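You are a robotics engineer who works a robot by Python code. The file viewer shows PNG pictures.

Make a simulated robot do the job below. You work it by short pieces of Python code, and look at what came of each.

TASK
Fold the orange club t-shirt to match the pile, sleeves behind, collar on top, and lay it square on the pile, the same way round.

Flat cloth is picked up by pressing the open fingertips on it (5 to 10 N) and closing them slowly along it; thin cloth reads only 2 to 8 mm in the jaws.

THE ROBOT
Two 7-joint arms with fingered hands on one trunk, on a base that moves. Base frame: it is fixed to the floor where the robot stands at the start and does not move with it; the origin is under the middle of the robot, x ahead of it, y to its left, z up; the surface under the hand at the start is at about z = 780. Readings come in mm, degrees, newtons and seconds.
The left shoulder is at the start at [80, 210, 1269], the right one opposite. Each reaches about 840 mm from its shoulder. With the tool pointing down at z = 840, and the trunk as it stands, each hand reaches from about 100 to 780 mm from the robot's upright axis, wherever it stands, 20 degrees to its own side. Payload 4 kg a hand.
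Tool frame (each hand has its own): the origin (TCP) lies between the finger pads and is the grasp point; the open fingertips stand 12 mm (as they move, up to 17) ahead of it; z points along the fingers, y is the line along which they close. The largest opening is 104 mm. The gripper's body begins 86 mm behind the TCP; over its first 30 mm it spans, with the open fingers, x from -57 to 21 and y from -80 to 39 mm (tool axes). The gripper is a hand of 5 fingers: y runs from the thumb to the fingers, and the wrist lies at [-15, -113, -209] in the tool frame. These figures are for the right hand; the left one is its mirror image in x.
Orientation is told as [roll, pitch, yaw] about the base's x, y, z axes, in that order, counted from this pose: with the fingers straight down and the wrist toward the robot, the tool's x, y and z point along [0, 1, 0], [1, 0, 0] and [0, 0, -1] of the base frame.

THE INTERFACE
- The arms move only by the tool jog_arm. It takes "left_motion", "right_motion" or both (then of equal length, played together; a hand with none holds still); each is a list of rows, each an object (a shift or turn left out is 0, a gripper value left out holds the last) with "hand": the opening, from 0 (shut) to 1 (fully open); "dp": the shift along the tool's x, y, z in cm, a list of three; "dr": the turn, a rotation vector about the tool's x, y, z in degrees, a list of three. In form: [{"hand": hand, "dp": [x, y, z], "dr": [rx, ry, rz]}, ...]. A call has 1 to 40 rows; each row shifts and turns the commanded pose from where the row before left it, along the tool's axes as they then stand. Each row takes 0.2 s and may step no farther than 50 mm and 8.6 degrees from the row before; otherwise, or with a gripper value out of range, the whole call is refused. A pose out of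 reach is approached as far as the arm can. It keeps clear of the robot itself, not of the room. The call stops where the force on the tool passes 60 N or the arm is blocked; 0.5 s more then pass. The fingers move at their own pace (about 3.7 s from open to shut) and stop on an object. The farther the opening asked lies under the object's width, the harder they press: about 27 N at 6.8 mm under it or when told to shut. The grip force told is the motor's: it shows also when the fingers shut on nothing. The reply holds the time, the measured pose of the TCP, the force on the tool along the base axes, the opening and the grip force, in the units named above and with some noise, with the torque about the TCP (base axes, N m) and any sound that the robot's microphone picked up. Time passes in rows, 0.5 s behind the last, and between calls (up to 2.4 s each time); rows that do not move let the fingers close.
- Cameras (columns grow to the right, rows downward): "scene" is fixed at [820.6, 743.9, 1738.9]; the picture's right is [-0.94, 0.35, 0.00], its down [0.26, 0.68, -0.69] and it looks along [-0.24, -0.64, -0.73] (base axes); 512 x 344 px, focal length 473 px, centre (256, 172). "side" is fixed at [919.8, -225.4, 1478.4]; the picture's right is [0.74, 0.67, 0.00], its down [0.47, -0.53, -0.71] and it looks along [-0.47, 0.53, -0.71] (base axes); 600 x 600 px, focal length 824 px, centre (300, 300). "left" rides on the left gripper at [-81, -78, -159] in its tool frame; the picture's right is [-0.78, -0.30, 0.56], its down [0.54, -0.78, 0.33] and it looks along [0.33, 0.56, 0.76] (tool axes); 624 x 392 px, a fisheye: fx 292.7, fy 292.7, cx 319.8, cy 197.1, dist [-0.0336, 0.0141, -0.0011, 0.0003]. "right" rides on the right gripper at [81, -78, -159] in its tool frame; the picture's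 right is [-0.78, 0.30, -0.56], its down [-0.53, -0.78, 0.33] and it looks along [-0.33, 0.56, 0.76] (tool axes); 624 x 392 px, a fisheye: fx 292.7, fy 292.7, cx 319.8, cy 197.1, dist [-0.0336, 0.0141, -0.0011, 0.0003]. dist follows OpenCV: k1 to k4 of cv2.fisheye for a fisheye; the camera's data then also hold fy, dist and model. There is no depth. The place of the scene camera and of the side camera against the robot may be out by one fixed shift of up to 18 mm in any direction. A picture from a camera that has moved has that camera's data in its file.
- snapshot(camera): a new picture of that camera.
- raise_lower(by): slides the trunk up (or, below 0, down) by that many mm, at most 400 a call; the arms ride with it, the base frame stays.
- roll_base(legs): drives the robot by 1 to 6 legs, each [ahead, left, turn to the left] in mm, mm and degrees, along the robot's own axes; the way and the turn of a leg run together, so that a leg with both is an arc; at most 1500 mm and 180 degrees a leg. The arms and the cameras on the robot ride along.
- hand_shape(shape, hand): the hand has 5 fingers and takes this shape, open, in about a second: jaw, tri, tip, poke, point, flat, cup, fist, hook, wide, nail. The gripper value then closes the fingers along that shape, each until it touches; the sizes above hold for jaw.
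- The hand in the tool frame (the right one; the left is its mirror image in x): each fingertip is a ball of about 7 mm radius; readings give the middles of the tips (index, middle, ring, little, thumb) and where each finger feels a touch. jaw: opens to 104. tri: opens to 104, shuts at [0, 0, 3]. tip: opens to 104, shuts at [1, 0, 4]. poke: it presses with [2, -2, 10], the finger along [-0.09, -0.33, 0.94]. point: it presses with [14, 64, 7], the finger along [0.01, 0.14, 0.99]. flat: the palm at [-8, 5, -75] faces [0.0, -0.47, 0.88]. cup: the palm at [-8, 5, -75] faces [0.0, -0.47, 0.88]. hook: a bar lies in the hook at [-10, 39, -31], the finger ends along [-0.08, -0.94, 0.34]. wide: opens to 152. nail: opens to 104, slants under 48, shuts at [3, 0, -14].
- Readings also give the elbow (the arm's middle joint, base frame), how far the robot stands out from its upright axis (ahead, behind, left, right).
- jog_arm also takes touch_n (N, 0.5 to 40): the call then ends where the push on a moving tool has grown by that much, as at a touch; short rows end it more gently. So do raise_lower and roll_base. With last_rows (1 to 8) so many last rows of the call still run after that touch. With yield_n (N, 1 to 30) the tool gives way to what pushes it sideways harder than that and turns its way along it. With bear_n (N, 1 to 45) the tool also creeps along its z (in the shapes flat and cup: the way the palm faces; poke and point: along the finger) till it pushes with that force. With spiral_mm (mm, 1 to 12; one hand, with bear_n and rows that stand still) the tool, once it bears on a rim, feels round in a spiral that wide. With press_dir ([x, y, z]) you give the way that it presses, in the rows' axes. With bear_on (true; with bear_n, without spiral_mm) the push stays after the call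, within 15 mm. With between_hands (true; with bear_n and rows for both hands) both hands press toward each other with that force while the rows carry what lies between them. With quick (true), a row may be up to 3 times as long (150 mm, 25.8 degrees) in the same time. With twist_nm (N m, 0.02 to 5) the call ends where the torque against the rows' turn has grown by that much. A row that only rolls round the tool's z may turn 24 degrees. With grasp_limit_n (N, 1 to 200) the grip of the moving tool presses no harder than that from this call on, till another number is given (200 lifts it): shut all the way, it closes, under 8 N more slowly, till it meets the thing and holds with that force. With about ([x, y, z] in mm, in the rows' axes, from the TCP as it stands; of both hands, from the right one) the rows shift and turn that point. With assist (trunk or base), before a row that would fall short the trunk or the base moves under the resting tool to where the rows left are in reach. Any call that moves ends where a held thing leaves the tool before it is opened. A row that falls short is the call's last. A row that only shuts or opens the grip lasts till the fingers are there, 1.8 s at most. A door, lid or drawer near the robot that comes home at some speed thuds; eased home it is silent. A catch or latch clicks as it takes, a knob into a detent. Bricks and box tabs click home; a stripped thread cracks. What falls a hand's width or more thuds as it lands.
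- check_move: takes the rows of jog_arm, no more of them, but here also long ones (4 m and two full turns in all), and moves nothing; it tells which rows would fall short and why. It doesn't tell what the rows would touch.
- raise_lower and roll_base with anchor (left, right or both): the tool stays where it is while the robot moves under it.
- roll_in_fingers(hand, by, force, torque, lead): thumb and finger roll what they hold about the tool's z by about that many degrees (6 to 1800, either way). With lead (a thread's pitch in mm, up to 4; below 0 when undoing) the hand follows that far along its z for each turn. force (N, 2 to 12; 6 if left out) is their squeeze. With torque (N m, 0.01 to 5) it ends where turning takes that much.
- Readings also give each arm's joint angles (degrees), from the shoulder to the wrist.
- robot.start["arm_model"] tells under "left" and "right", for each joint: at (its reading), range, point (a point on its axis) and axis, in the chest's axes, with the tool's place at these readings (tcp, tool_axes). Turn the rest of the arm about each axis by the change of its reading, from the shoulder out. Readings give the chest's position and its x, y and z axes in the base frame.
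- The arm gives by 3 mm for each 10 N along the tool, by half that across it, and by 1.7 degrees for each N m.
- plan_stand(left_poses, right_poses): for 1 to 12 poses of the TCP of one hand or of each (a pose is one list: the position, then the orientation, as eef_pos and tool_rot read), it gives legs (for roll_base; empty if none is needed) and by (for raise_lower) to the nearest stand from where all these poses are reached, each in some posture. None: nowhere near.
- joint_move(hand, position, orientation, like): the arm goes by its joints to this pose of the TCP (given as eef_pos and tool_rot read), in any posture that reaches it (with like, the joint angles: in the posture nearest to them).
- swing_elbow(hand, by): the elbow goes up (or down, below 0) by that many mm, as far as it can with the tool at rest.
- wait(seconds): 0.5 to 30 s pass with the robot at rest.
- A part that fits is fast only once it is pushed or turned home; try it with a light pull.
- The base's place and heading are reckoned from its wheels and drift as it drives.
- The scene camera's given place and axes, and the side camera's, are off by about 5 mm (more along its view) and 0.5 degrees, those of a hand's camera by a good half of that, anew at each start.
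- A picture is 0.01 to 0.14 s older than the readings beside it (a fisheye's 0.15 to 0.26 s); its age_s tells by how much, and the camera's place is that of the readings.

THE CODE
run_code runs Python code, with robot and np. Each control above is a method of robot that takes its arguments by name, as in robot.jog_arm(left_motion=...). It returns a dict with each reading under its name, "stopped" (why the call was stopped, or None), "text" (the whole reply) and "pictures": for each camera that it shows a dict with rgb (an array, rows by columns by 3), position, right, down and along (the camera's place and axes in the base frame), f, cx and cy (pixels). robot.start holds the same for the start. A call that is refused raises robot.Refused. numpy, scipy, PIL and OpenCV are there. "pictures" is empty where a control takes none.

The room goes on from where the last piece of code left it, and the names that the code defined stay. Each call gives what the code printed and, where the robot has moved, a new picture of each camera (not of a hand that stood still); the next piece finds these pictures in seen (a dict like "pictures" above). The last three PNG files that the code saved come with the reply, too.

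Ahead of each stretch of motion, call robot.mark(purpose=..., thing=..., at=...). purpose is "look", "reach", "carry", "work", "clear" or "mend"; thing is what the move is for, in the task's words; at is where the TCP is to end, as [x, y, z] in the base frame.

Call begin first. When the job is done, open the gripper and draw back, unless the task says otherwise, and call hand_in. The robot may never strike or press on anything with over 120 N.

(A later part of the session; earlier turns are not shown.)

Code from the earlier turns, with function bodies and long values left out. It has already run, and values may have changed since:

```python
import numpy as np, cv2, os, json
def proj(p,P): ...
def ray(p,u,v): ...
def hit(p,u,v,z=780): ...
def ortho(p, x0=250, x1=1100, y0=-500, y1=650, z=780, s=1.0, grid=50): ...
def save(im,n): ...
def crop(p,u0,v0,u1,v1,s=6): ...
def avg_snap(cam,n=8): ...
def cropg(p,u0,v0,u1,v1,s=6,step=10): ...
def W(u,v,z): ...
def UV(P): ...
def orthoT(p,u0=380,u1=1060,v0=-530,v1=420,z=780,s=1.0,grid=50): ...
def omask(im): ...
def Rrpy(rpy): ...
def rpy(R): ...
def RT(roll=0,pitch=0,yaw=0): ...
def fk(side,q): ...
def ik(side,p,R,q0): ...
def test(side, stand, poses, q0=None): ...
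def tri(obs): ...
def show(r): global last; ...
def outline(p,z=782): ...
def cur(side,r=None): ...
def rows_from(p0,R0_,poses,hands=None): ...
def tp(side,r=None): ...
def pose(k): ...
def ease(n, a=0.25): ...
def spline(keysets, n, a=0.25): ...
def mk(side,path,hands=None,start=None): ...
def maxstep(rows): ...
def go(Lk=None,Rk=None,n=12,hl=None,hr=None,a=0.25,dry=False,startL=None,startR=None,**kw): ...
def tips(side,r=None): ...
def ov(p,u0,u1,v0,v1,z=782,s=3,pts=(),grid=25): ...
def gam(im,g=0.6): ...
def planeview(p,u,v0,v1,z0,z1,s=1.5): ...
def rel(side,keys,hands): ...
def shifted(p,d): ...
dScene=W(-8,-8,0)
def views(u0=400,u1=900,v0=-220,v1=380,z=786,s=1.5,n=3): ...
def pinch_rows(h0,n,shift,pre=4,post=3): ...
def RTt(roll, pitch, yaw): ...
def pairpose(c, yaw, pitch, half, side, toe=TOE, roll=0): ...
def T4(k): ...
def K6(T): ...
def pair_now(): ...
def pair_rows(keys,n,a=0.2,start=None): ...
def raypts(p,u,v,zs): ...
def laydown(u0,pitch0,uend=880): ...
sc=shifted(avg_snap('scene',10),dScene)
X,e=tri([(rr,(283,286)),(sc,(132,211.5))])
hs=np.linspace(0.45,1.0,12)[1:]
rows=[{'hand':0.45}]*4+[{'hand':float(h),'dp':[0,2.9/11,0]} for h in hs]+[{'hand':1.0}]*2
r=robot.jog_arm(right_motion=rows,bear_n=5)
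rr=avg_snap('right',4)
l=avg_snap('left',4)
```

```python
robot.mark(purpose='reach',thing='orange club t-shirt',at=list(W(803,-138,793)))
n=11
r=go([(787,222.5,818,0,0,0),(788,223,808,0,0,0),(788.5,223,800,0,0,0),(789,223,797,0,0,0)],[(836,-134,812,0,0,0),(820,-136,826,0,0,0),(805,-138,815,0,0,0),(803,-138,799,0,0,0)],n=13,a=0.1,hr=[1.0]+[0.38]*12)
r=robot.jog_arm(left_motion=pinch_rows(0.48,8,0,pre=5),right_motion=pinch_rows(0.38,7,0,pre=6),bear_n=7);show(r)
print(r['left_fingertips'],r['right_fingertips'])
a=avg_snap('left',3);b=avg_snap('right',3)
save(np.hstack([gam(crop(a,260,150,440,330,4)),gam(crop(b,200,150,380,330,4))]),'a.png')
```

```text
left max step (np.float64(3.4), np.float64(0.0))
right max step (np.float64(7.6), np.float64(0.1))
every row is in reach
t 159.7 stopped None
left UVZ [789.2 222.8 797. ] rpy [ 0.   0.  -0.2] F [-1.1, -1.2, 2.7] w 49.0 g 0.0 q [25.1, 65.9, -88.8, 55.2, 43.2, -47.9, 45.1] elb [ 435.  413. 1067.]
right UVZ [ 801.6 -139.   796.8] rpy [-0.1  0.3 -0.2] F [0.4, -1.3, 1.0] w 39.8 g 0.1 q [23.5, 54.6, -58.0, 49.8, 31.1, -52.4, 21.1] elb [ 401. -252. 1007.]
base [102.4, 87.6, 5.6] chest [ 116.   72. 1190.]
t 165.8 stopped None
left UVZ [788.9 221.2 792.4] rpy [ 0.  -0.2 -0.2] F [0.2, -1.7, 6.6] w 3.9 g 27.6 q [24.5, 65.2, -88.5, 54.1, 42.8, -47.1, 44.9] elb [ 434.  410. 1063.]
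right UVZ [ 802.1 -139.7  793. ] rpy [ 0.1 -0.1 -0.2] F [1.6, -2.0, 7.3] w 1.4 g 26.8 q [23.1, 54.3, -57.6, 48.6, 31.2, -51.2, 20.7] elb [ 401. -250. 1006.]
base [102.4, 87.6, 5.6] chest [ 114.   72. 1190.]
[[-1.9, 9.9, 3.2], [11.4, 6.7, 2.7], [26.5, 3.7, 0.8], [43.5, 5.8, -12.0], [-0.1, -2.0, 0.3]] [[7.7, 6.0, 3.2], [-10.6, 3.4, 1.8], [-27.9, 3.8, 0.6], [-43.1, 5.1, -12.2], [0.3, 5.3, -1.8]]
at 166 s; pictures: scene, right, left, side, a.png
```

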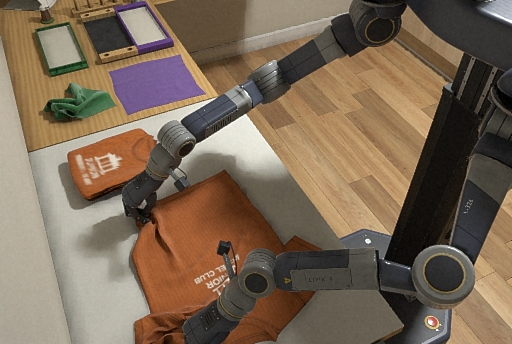

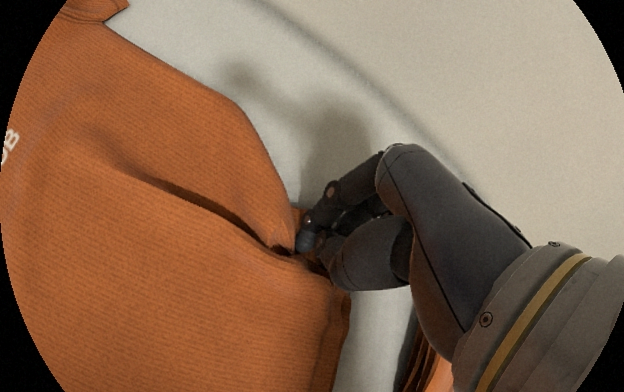

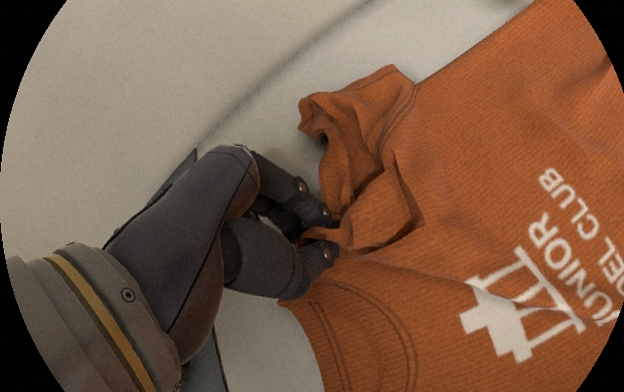

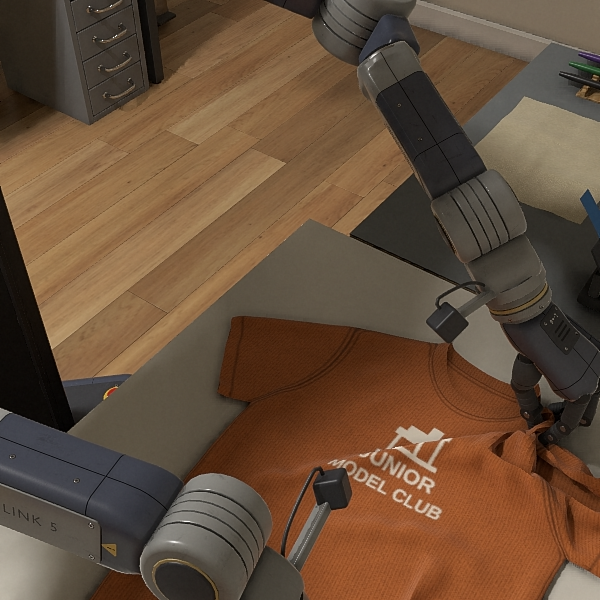

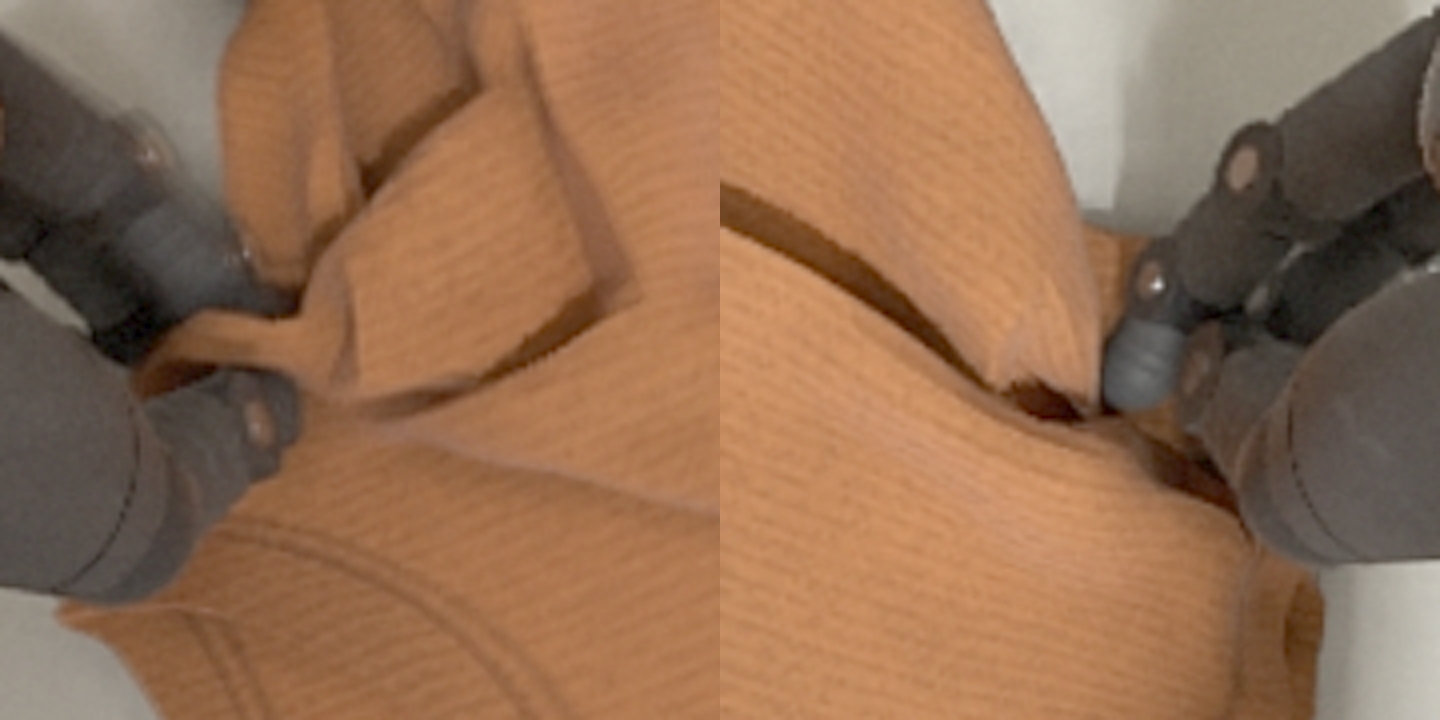

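```python
r=go([(789,228,826,0,0,0)],[(802,-142,828,0,0,0)],n=4,a=0)
print(r['left_fingertips'],r['right_fingertips'])
b=avg_snap('right',4);sc=shifted(avg_snap('scene',8),dScene)
save(np.hstack([gam(crop(b,200,150,380,330,4)),gam(crop(sc,110,165,190,245,9))]),'a.png')
```

```text
left max step (np.float64(8.6), np.float64(0.1))
right max step (np.float64(8.8), np.float64(0.1))
every row is in reach
t 167.3 stopped stopped in row 3 (right hand): the held thing left the tool; the commanded pose is now the measured one
left UVZ [788.3 227.6 811.9] rpy [ 0.2  0.2 -0.1] F [-0.6, -1.6, -0.4] w 1.2 g 27.6 q [26.3, 66.8, -87.6, 57.2, 43.7, -50.2, 44.0] elb [ 433.  419. 1071.]
right UVZ [ 801.6 -140.5  813.6] rpy [ 0.1  0.3 -0.2] F [-0.7, -1.0, -0.8] w 0.0 g 26.8 q [24.1, 55.4, -57.0, 51.8, 31.5, -55.0, 20.6] elb [ 402. -255. 1010.]
base [102.4, 87.6, 5.6] chest [ 116.   72. 1190.]
[[-3.6, 10.5, 3.7], [12.1, 4.0, 1.4], [27.5, 2.1, 0.4], [43.2, 4.4, -12.5], [-3.4, -1.4, -0.3]] [[9.0, -0.9, 0.6], [-11.1, 2.0, 0.7], [-28.5, 1.5, -0.2], [-42.8, 3.9, -12.4], [1.5, 12.6, -4.6]]
at 167 s; pictures: scene, right, left, side, a.png
```

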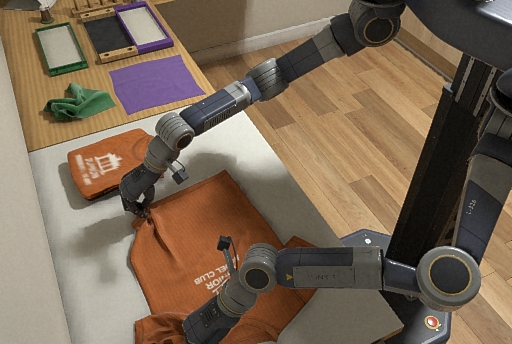

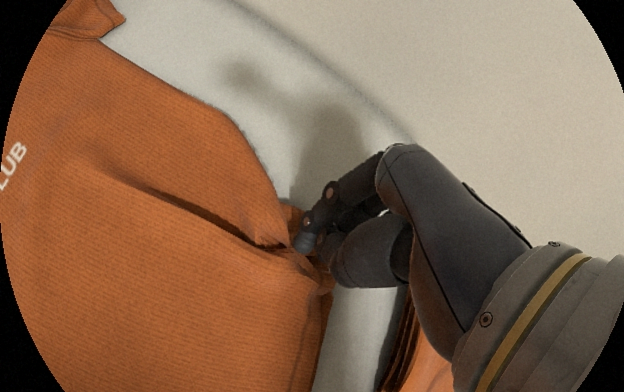

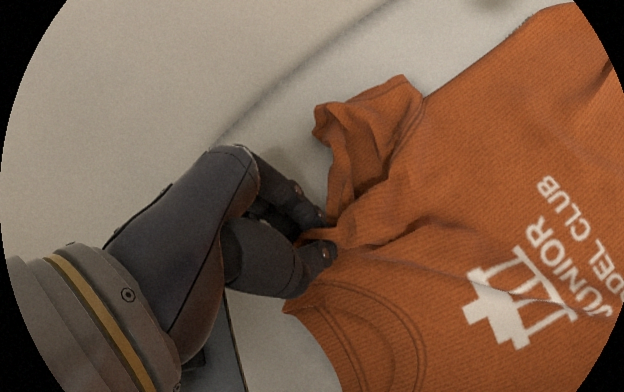

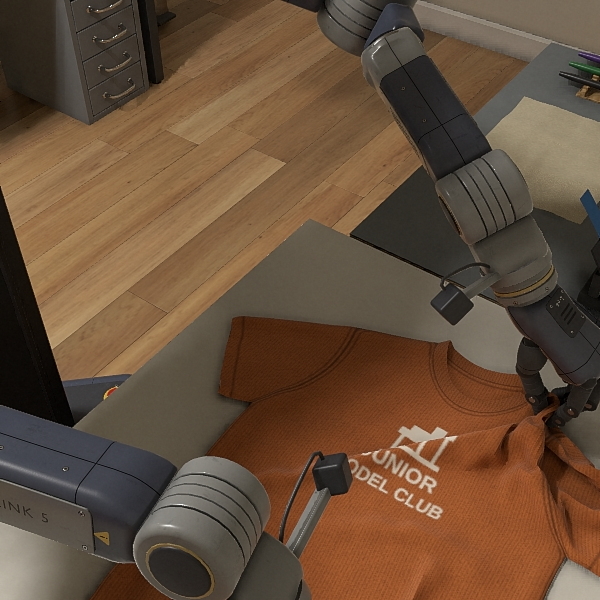

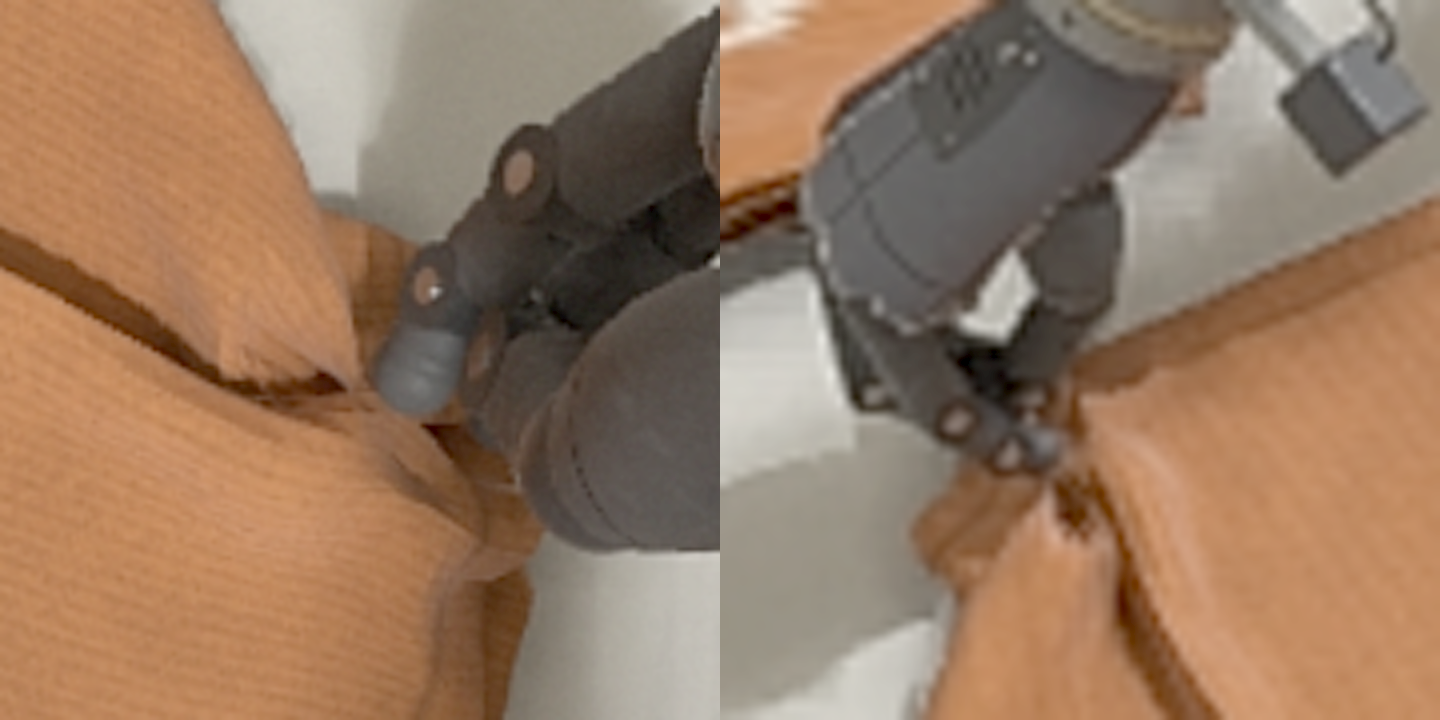

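```python
robot.mark(purpose='mend',thing='orange club t-shirt',at=list(W(803,-138,793)))
r=robot.jog_arm(right_motion=rel('right',[(0,0,4,0,0,0),(0,0,8,0,0,0),(0,0,12,0,0,0),(0,0,15,0,0,0),(0,0,17,0,0,0),(0,0,18,0,0,0),(0,0,19,0,0,0),(0,0,20,0,0,0)],[0.5]*8));show(r)
b=avg_snap('right',4);sc=shifted(avg_snap('scene',8),dScene)
save(np.hstack([gam(crop(b,180,140,380,350,4)),gam(crop(sc,105,170,185,254,10))]),'a.png')
save(np.hstack([gam(ov(b,700,900,-220,-20,z=788,s=3,pts=tips('right'))),gam(ov(sc,700,900,-220,-20,z=788,s=3,pts=tips('right')))]),'b.png')
print(np.round(UV(hit(sc,232,170.5,783))))
```

```text
t 169.5 stopped None
left UVZ [788.5 227.3 812.1] rpy [ 0.1  0.2 -0.1] F [0.0, -1.5, 0.0] w 1.2 g 27.1 q [26.3, 66.8, -87.5, 57.3, 43.7, -50.2, 44.0] elb [ 433.  419. 1071.]
right UVZ [ 801.9 -141.1  833.8] rpy [ 0.1  0.3 -0.2] F [0.5, -1.4, -0.8] w 52.2 g 0.0 q [24.6, 56.6, -56.2, 54.1, 31.9, -58.0, 20.6] elb [ 405. -258. 1015.]
base [102.4, 87.6, 5.6] chest [ 116.   72. 1190.]
[ 540. -196.  783.]
at 169 s; pictures: scene, right, side, a.png, b.png
```

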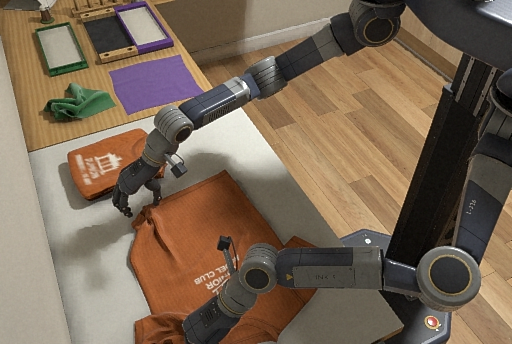

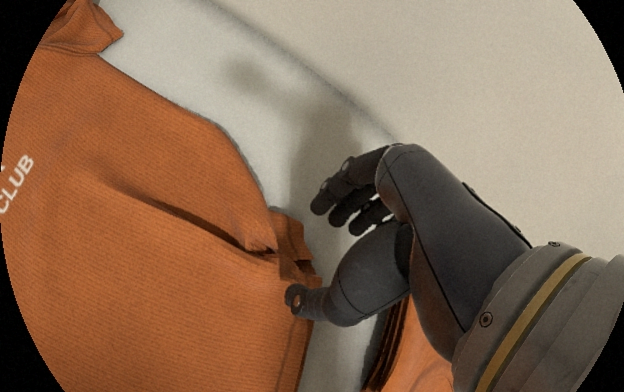

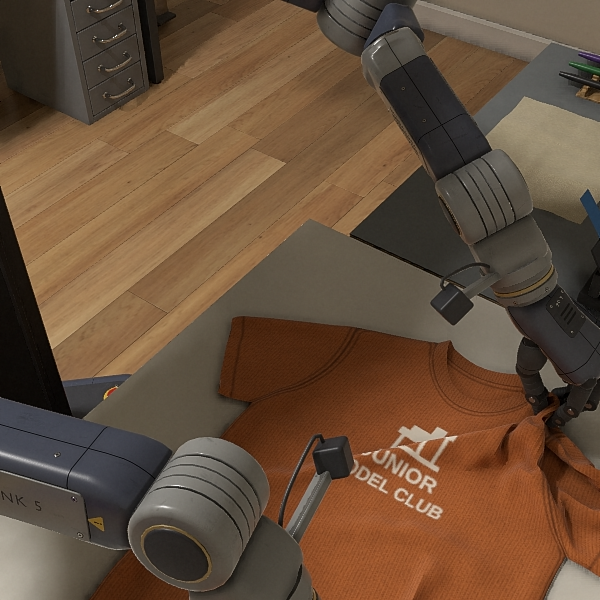

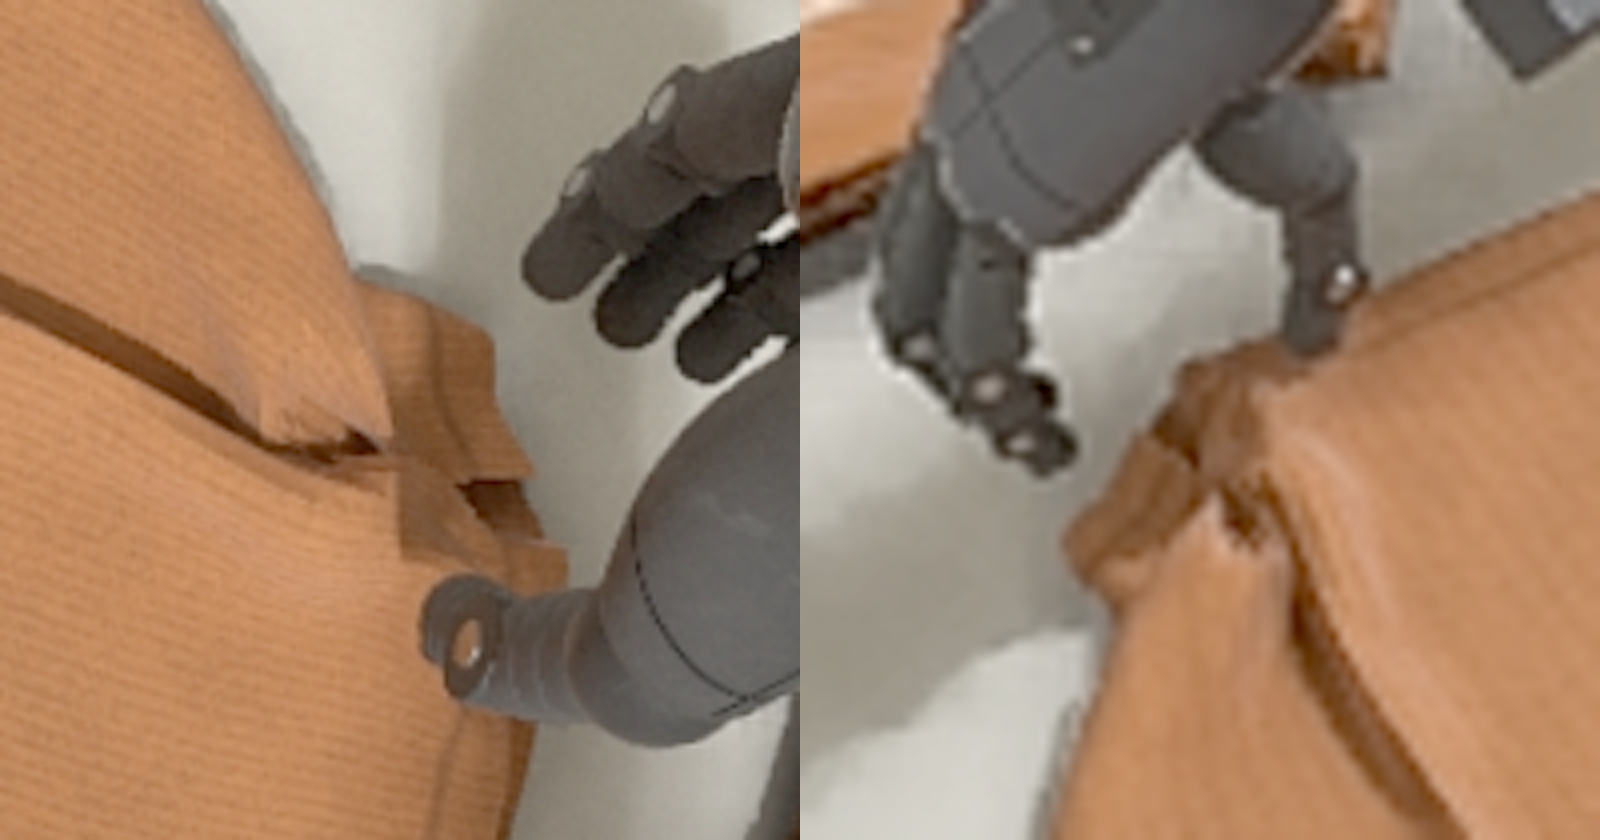

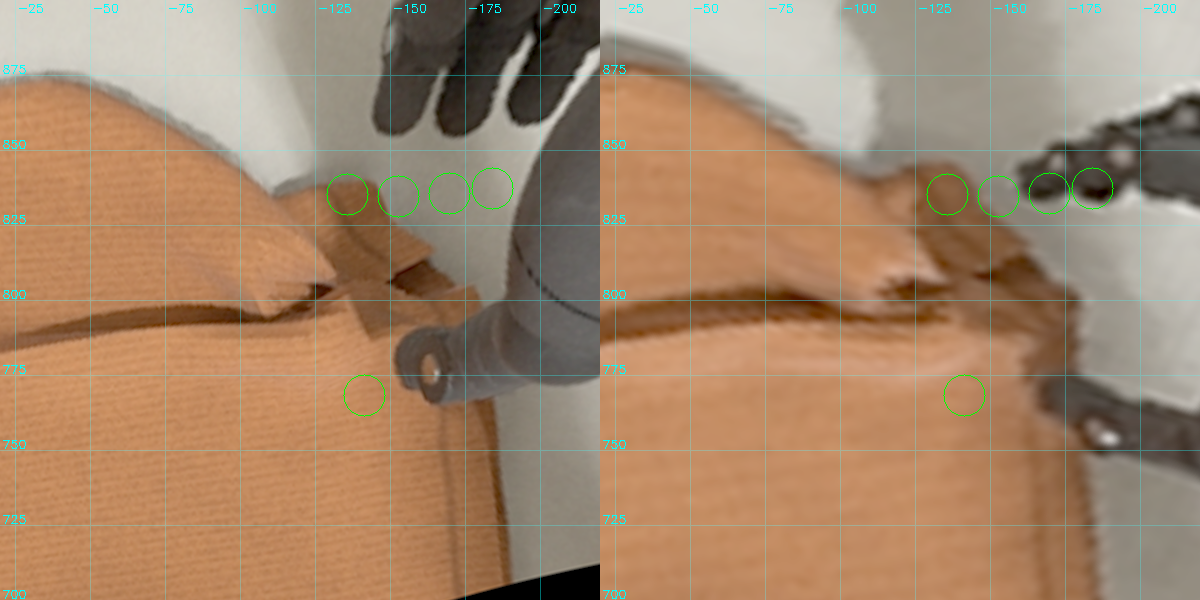

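```python
robot.mark(purpose='reach',thing='orange club t-shirt',at=list(W(829,-137,793)))
r=go(None,[(822,-138,822,0,0,0),(829,-137,798,0,0,0)],n=6,a=0.1,hr=0.29)
r=robot.jog_arm(right_motion=pinch_rows(0.29,5,0,pre=5),bear_n=6,grasp_limit_n=14);show(r)
print(r['left_fingertips'],r['right_fingertips'])
b=avg_snap('right',4);sc=shifted(avg_snap('scene',8),dScene)
save(np.hstack([gam(crop(b,200,150,380,330,4)),gam(crop(sc,100,170,180,250,9))]),'a.png')
```

```text
right max step (np.float64(9.2), np.float64(0.2))
every row is in reach
t 171.1 stopped None
left UVZ [788.5 227.3 812.1] rpy [ 0.1  0.2 -0.1] F [0.1, -1.5, 0.4] w 1.2 g 27.1 q [26.3, 66.8, -87.6, 57.3, 43.7, -50.2, 44.0] elb [ 433.  419. 1071.]
right UVZ [ 828.9 -136.2  797.7] rpy [-0.2  0.1 -0.1] F [0.3, -1.7, 0.8] w 31.3 g 0.1 q [17.5, 58.5, -54.4, 39.1, 33.5, -48.8, 17.5] elb [ 422. -232. 1023.]
base [102.4, 87.6, 5.6] chest [ 117.   72. 1190.]
t 175.2 stopped None
left UVZ [788.2 227.4 812.3] rpy [ 0.1  0.2 -0.1] F [0.1, -1.5, 0.5] w 1.2 g 26.6 q [26.2, 66.8, -87.5, 57.2, 43.7, -50.1, 44.0] elb [ 433.  419. 1071.]
right UVZ [ 829.7 -136.5  792.2] rpy [-0.2 -0.2 -0.1] F [1.0, -1.7, 5.4] w 6.7 g 14.7 q [17.0, 58.2, -54.2, 37.8, 33.4, -47.5, 17.2] elb [ 423. -230. 1022.]
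base [102.4, 87.6, 5.6] chest [ 116.   72. 1190.]
[[-3.6, 10.5, 3.7], [12.1, 4.0, 1.4], [27.5, 2.1, 0.4], [43.2, 4.4, -12.5], [-3.4, -1.4, -0.3]] [[6.3, 9.3, 4.4], [-11.6, 8.6, 3.5], [-27.2, 6.1, 0.9], [-43.7, 6.8, -12.4], [2.4, -4.1, 1.2]]
at 175 s; pictures: scene, right, side, a.png
```

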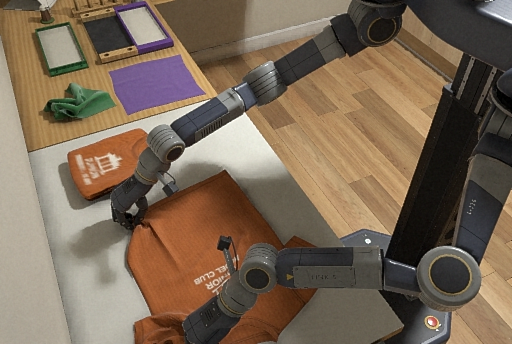

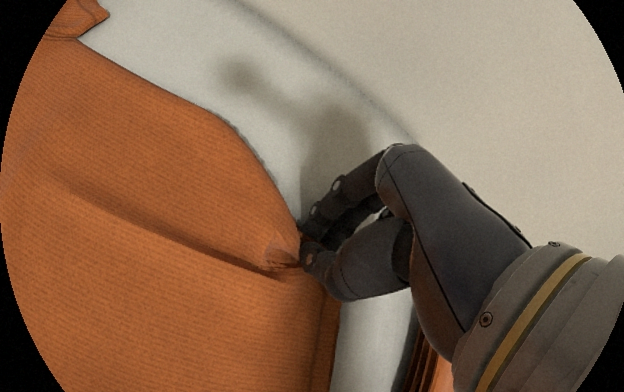

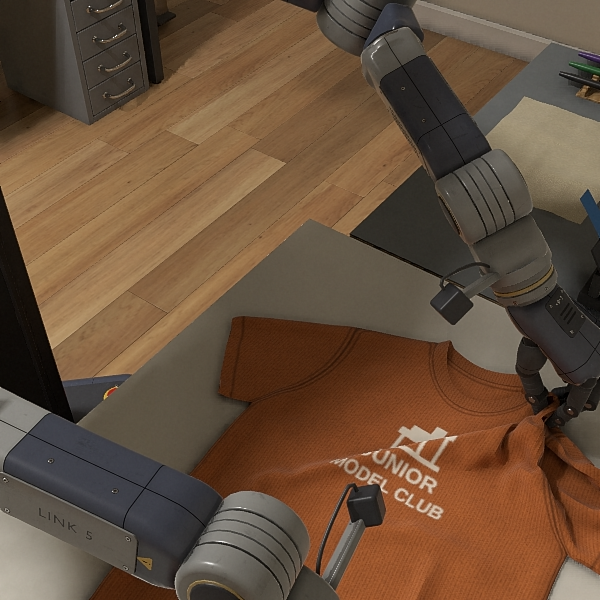

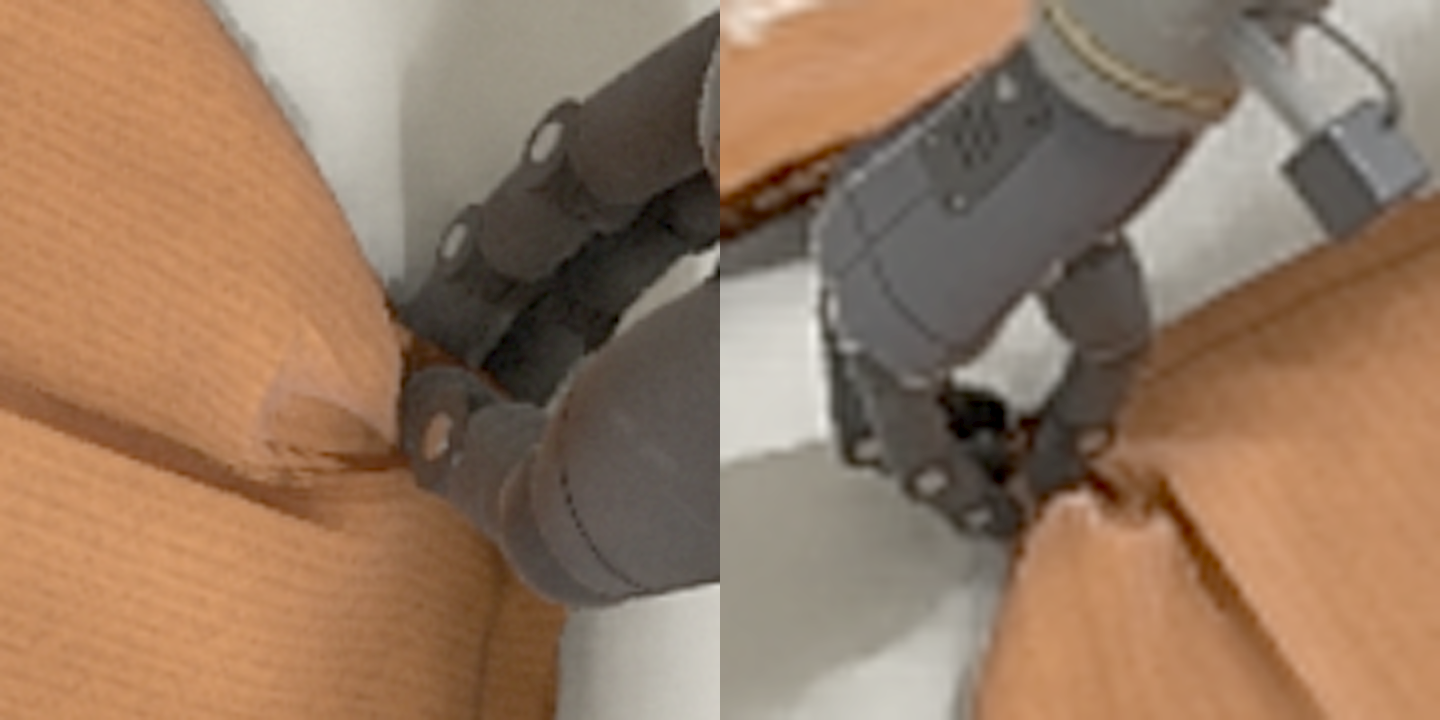

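```python
robot.mark(purpose='work',thing='orange club t-shirt',at=list(W(850,280,1160)))
r=go([(795,242,860,0,0,0),(815,268,960,0,-7,0)],[(833,-134,880,0,-2,0),(822,-130,1020,0,-9,0)],n=12)
print(r['left_fingertips'],r['right_fingertips'])
```

```text
left max step (np.float64(18.3), np.float64(1.6))
right max step (np.float64(23.1), np.float64(1.4))
every row is in reach
t 178.0 stopped None
left UVZ [815.2 268.3 959.7] rpy [ 0.1 -6.9 -0.1] F [-0.4, -1.6, 0.3] w 1.2 g 27.0 q [33.5, 79.1, -80.7, 66.4, 50.3, -57.4, 38.8] elb [ 430.  458. 1130.]
right UVZ [ 821.3 -130.7 1016.6] rpy [ 0.1 -8.6  0. ] F [0.1, -0.3, -0.8] w 6.9 g 13.5 q [25.0, 70.2, -50.5, 65.4, 34.3, -71.5, 23.6] elb [ 434. -272. 1076.]
base [102.4, 87.6, 5.6] chest [ 117.   72. 1190.]
[[-3.6, 10.5, 3.7], [12.1, 4.0, 1.4], [27.5, 2.1, 0.4], [43.2, 4.4, -12.5], [-3.4, -1.4, -0.3]] [[6.6, 11.1, 4.1], [-10.1, 8.4, 3.5], [-27.2, 6.1, 0.9], [-43.7, 6.8, -12.4], [2.4, -4.1, 1.2]]
at 178 s; pictures: scene, right, left, side
```

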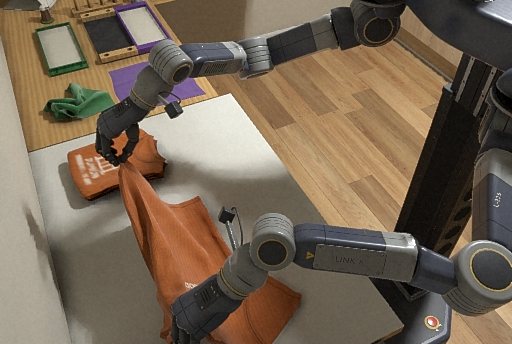

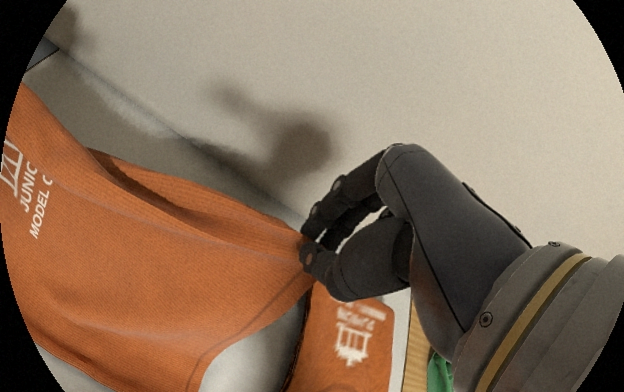

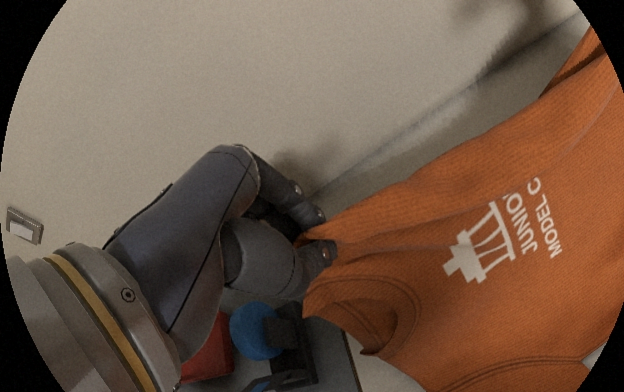

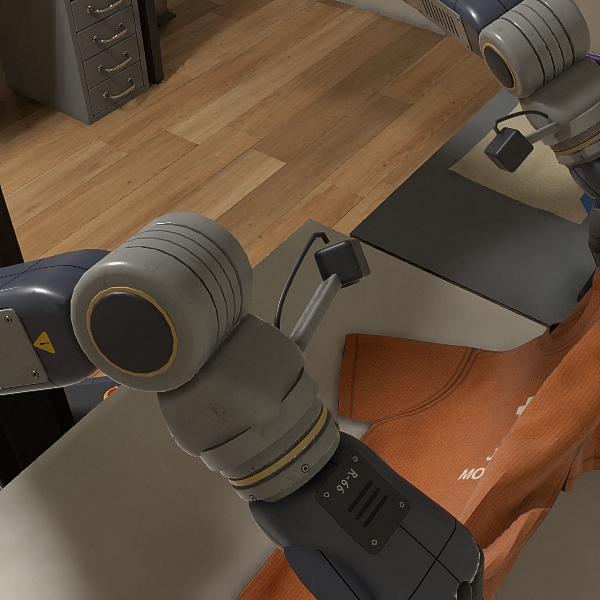

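```python
r=go([(850,278,1080,0,-15,0),(885,282,1180,0,-24,0)],[(852,-133,1145,0,-17,0),(885,-134,1250,0,-26,0)],n=13)
print(r['left_fingertips'],r['right_fingertips'])
l=avg_snap('left',4);rr=avg_snap('right',4)
save(np.hstack([gam(planeview(l,885,-220,380,760,1300,1.1),0.8),gam(planeview(rr,885,-220,380,760,1300,1.1),0.8)]),'a.png')
```

```text
left max step (np.float64(21.9), np.float64(1.9))
right max step (np.float64(22.7), np.float64(1.9))
every row is in reach
t 181.5 stopped None
left UVZ [ 884.5  281.3 1180.1] rpy [ -0.1 -24.1   0. ] F [-1.8, -1.9, -0.6] w 0.0 g 27.1 q [28.7, 96.9, -69.3, 54.4, 55.5, -55.6, 30.2] elb [ 448.  438. 1219.]
right UVZ [ 884.6 -134.2 1250.3] rpy [  0.3 -26.4   0.2] F [-0.8, 0.2, -1.0] w 6.9 g 14.7 q [17.5, 94.7, -41.3, 47.3, 37.1, -66.2, 16.9] elb [ 471. -244. 1199.]
base [102.4, 87.6, 5.6] chest [ 117.   72. 1189.]
[[-7.7, 10.4, 4.4], [11.1, 2.2, 2.2], [26.5, 1.6, -0.3], [43.2, 4.4, -12.5], [-5.7, -0.8, 0.0]] [[6.6, 11.1, 4.1], [-10.1, 8.4, 3.5], [-27.2, 6.1, 0.9], [-43.7, 6.8, -12.4], [2.4, -4.1, 1.2]]
at 183 s; pictures: scene, right, left, side, a.png
```

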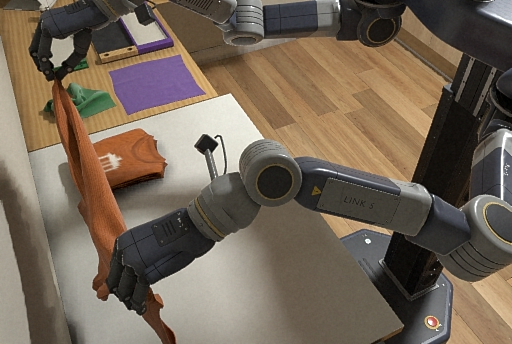

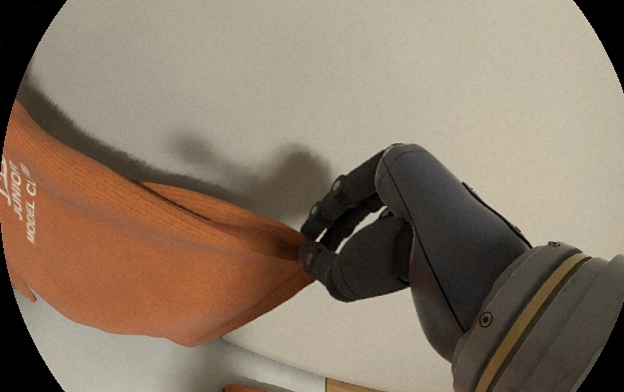

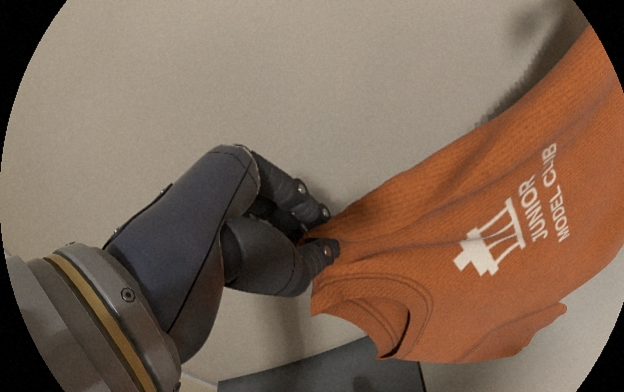

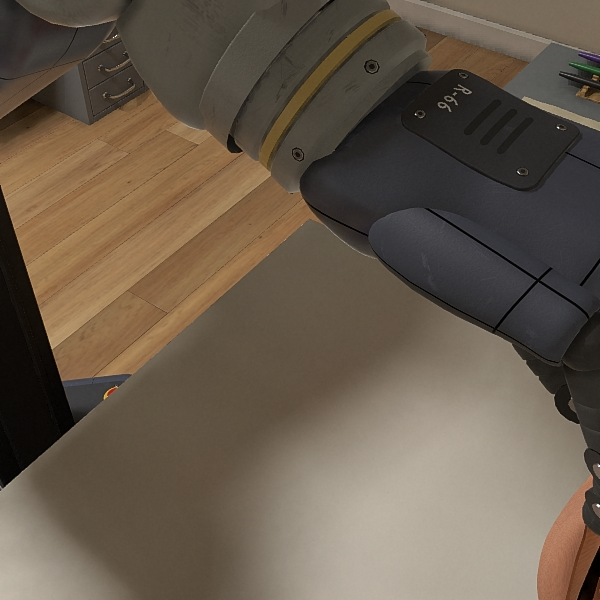

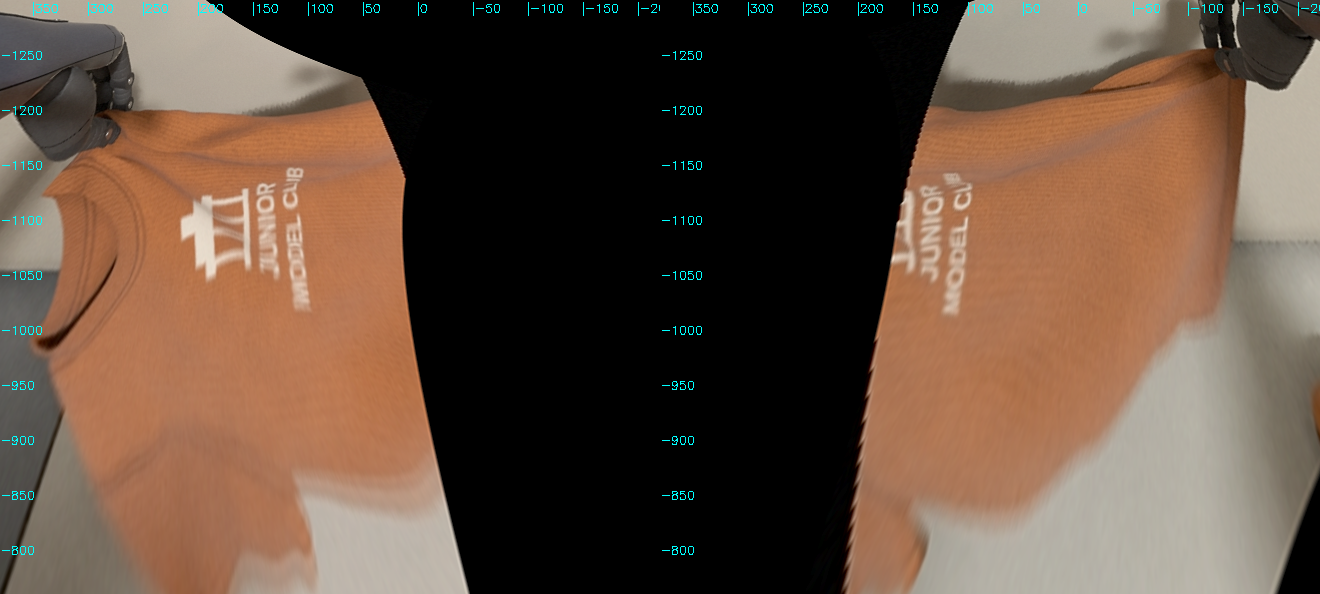

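```python
l=avg_snap('left',3);rr=avg_snap('right',3);sc=shifted(avg_snap('scene',3),dScene)
save(gam(cropg(l,420,230,624,392,5),0.75),'a.png')
save(gam(cropg(rr,0,240,260,370,5),0.75),'b.png')
save(gam(cropg(sc,40,60,220,344,4),0.75),'c.png')
print(robot.snapshot(camera='left').keys())
```

```text
dict_keys(['stopped', 'text', 'taken', 'pictures'])
at 187 s; pictures: a.png, b.png, c.png
```

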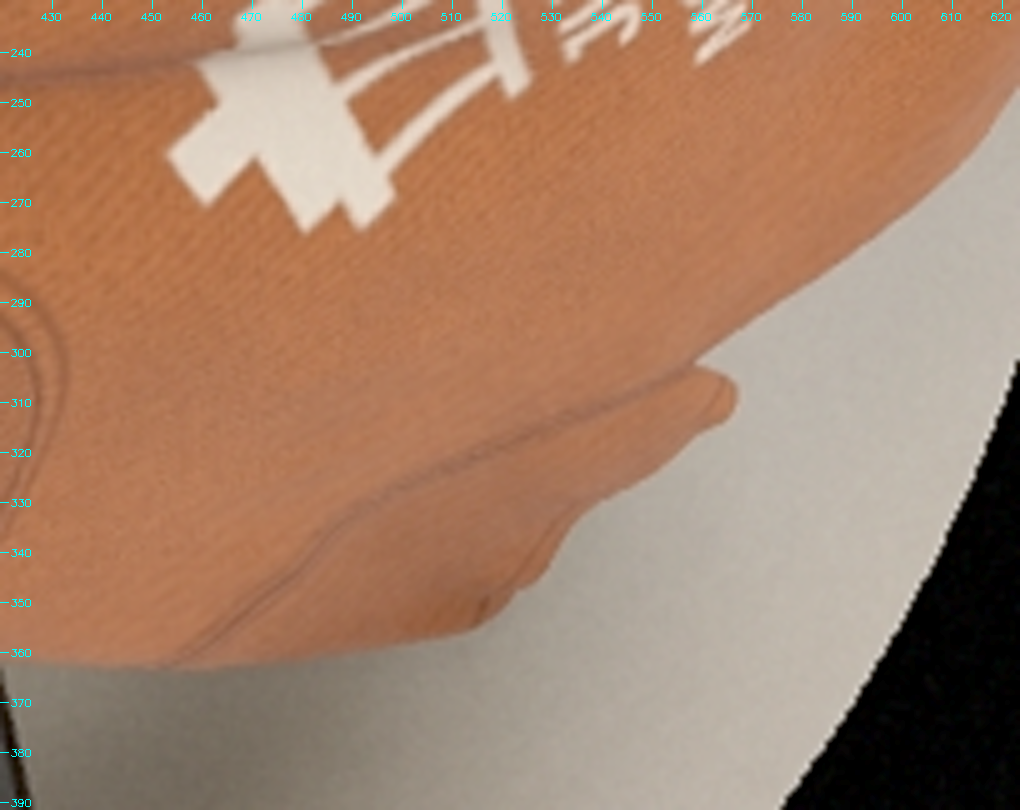

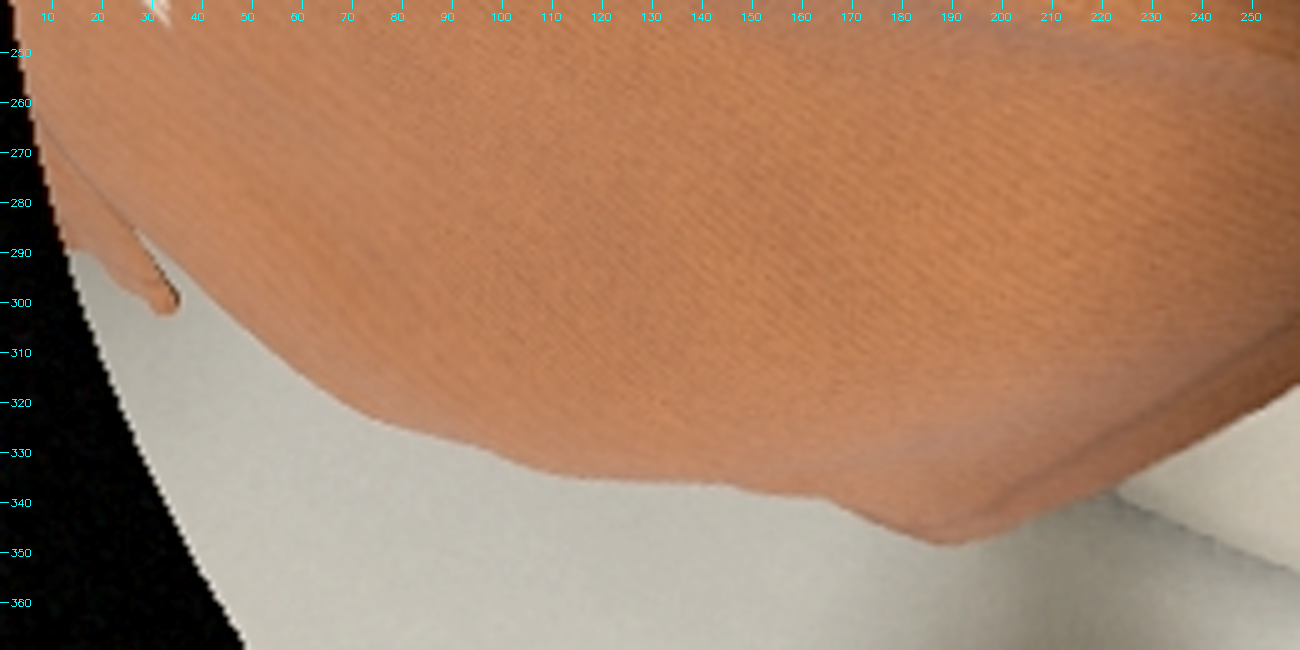

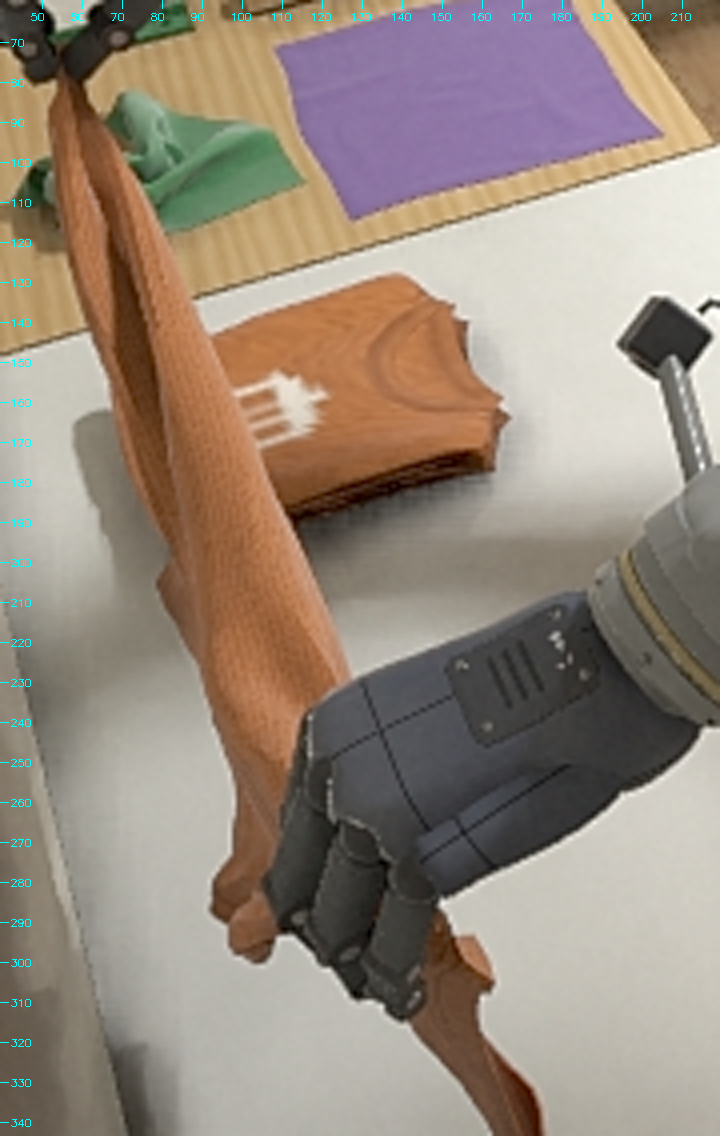

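```python
for name,o in dict(corner=[(l,(566,311)),(rr,(33,301))],ua=[(l,(558,302)),(rr,(27,286))],mid=[(l,(612,262)),(rr,(75,324))],hemc=[(rr,(188,348)),(sc,(79,205))]).items():
    X,e=tri(o);print(name,np.round(UV(X)),e)
print(raypts(l,518,353,[782,800,820,840]))
```

```text
corner [861. 115. 876.] [array([-0.4, -0.8]), array([-0.4,  0.7])]
ua [868. 125. 909.] [array([0.2, 0.3]), array([ 0.1, -0.2])]
mid [866.  30. 907.] [array([-0.2, -0.3]), array([-0.1,  0.3])]
hemc [ 937. -149.  897.] [array([ 1.9, -1.8]), array([2.1, 0.5])]
[array([867., 199., 782.]), array([862., 199., 800.]), array([858., 199., 820.]), array([853., 199., 840.])]
at 187 s; pictures: none, as the robot has not moved
```

```python
robot.mark(purpose='work',thing='orange club t-shirt',at=list(W(495,284,802)))
r=go([(945,284,1160,0,-32,0)],[(940,-135,1230,0,-33,0)],n=7,a=0.45,grasp_limit_n=14)
print(r['left_fingertips'],r['right_fingertips'])
prof=[(925,1146,-31),(885,1130,-28),(835,1075,-25),(785,1048,-22),(680,948,-18),(560,828,-14),(525,808,-13),(495,802,-12)]
r=go([(u,284,z,0,p,0) for u,z,p in prof],[(u-3,-135,z+70,0,p,0) for u,z,p in prof],n=40,a=0.15)
print(r['left_fingertips'],r['right_fingertips'])
a,b=views(u0=420,u1=900,v0=-220,v1=380,s=1.8,z=786)
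```

```text
left max step (np.float64(13.4), np.float64(1.7))
right max step (np.float64(12.4), np.float64(1.4))
every row is in reach
t 189.7 stopped None
left UVZ [ 945.3  284.6 1159.5] rpy [  0.1 -32.    0.1] F [-0.3, -2.5, 1.0] w 0.0 g 13.9 q [22.5, 93.3, -71.9, 41.8, 50.0, -39.9, 29.5] elb [ 465.  411. 1201.]
right UVZ [ 939.6 -135.5 1229.9] rpy [ -0.3 -32.8   0.1] F [0.1, -1.1, -1.4] w 6.7 g 14.5 q [13.2, 93.1, -41.9, 36.3, 33.4, -50.5, 14.8] elb [ 479. -223. 1191.]
base [102.4, 87.6, 5.6] chest [ 117.   72. 1190.]
[[-6.4, 10.1, 4.6], [11.1, 2.2, 2.2], [26.4, -0.8, 0.6], [42.9, 3.3, -12.0], [-3.1, -1.9, 1.2]] [[5.9, 9.8, 4.6], [-10.1, 8.4, 3.5], [-27.2, 6.1, 0.9], [-43.7, 6.8, -12.4], [2.4, -4.1, 1.2]]
left max step (np.float64(17.1), np.float64(1.2))
right max step (np.float64(17.1), np.float64(1.1))
every row is in reach
t 199.0 stopped None
left UVZ [495.  284.2 802.5] rpy [  0.1 -12.    0.1] F [1.3, -1.8, 1.7] w 0.0 g 13.9 q [91.8, 58.1, -138.8, 122.8, -14.1, -53.6, 76.7] elb [ 175.  543. 1043.]
right UVZ [ 492.1 -133.5  871. ] rpy [  0.4 -11.8  -0.3] F [0.6, 0.6, -0.9] w 4.1 g 13.5 q [103.0, 45.0, -128.1, 133.4, 0.7, -63.3, 46.9] elb [ 124. -350.  986.]
base [102.4, 87.6, 5.6] chest [ 114.   72. 1189.]
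[[-6.2, 10.7, 5.2], [11.1, 2.2, 2.2], [26.4, -0.8, 0.6], [42.9, 3.3, -12.0], [-2.3, -0.9, 0.2]] [[5.9, 9.8, 4.6], [-10.8, 8.3, 4.3], [-27.4, 4.3, 0.9], [-43.5, 5.7, -12.4], [1.5, -5.4, 0.8]]
at 199 s; pictures: scene, right, left, side, a.png, b.png
```

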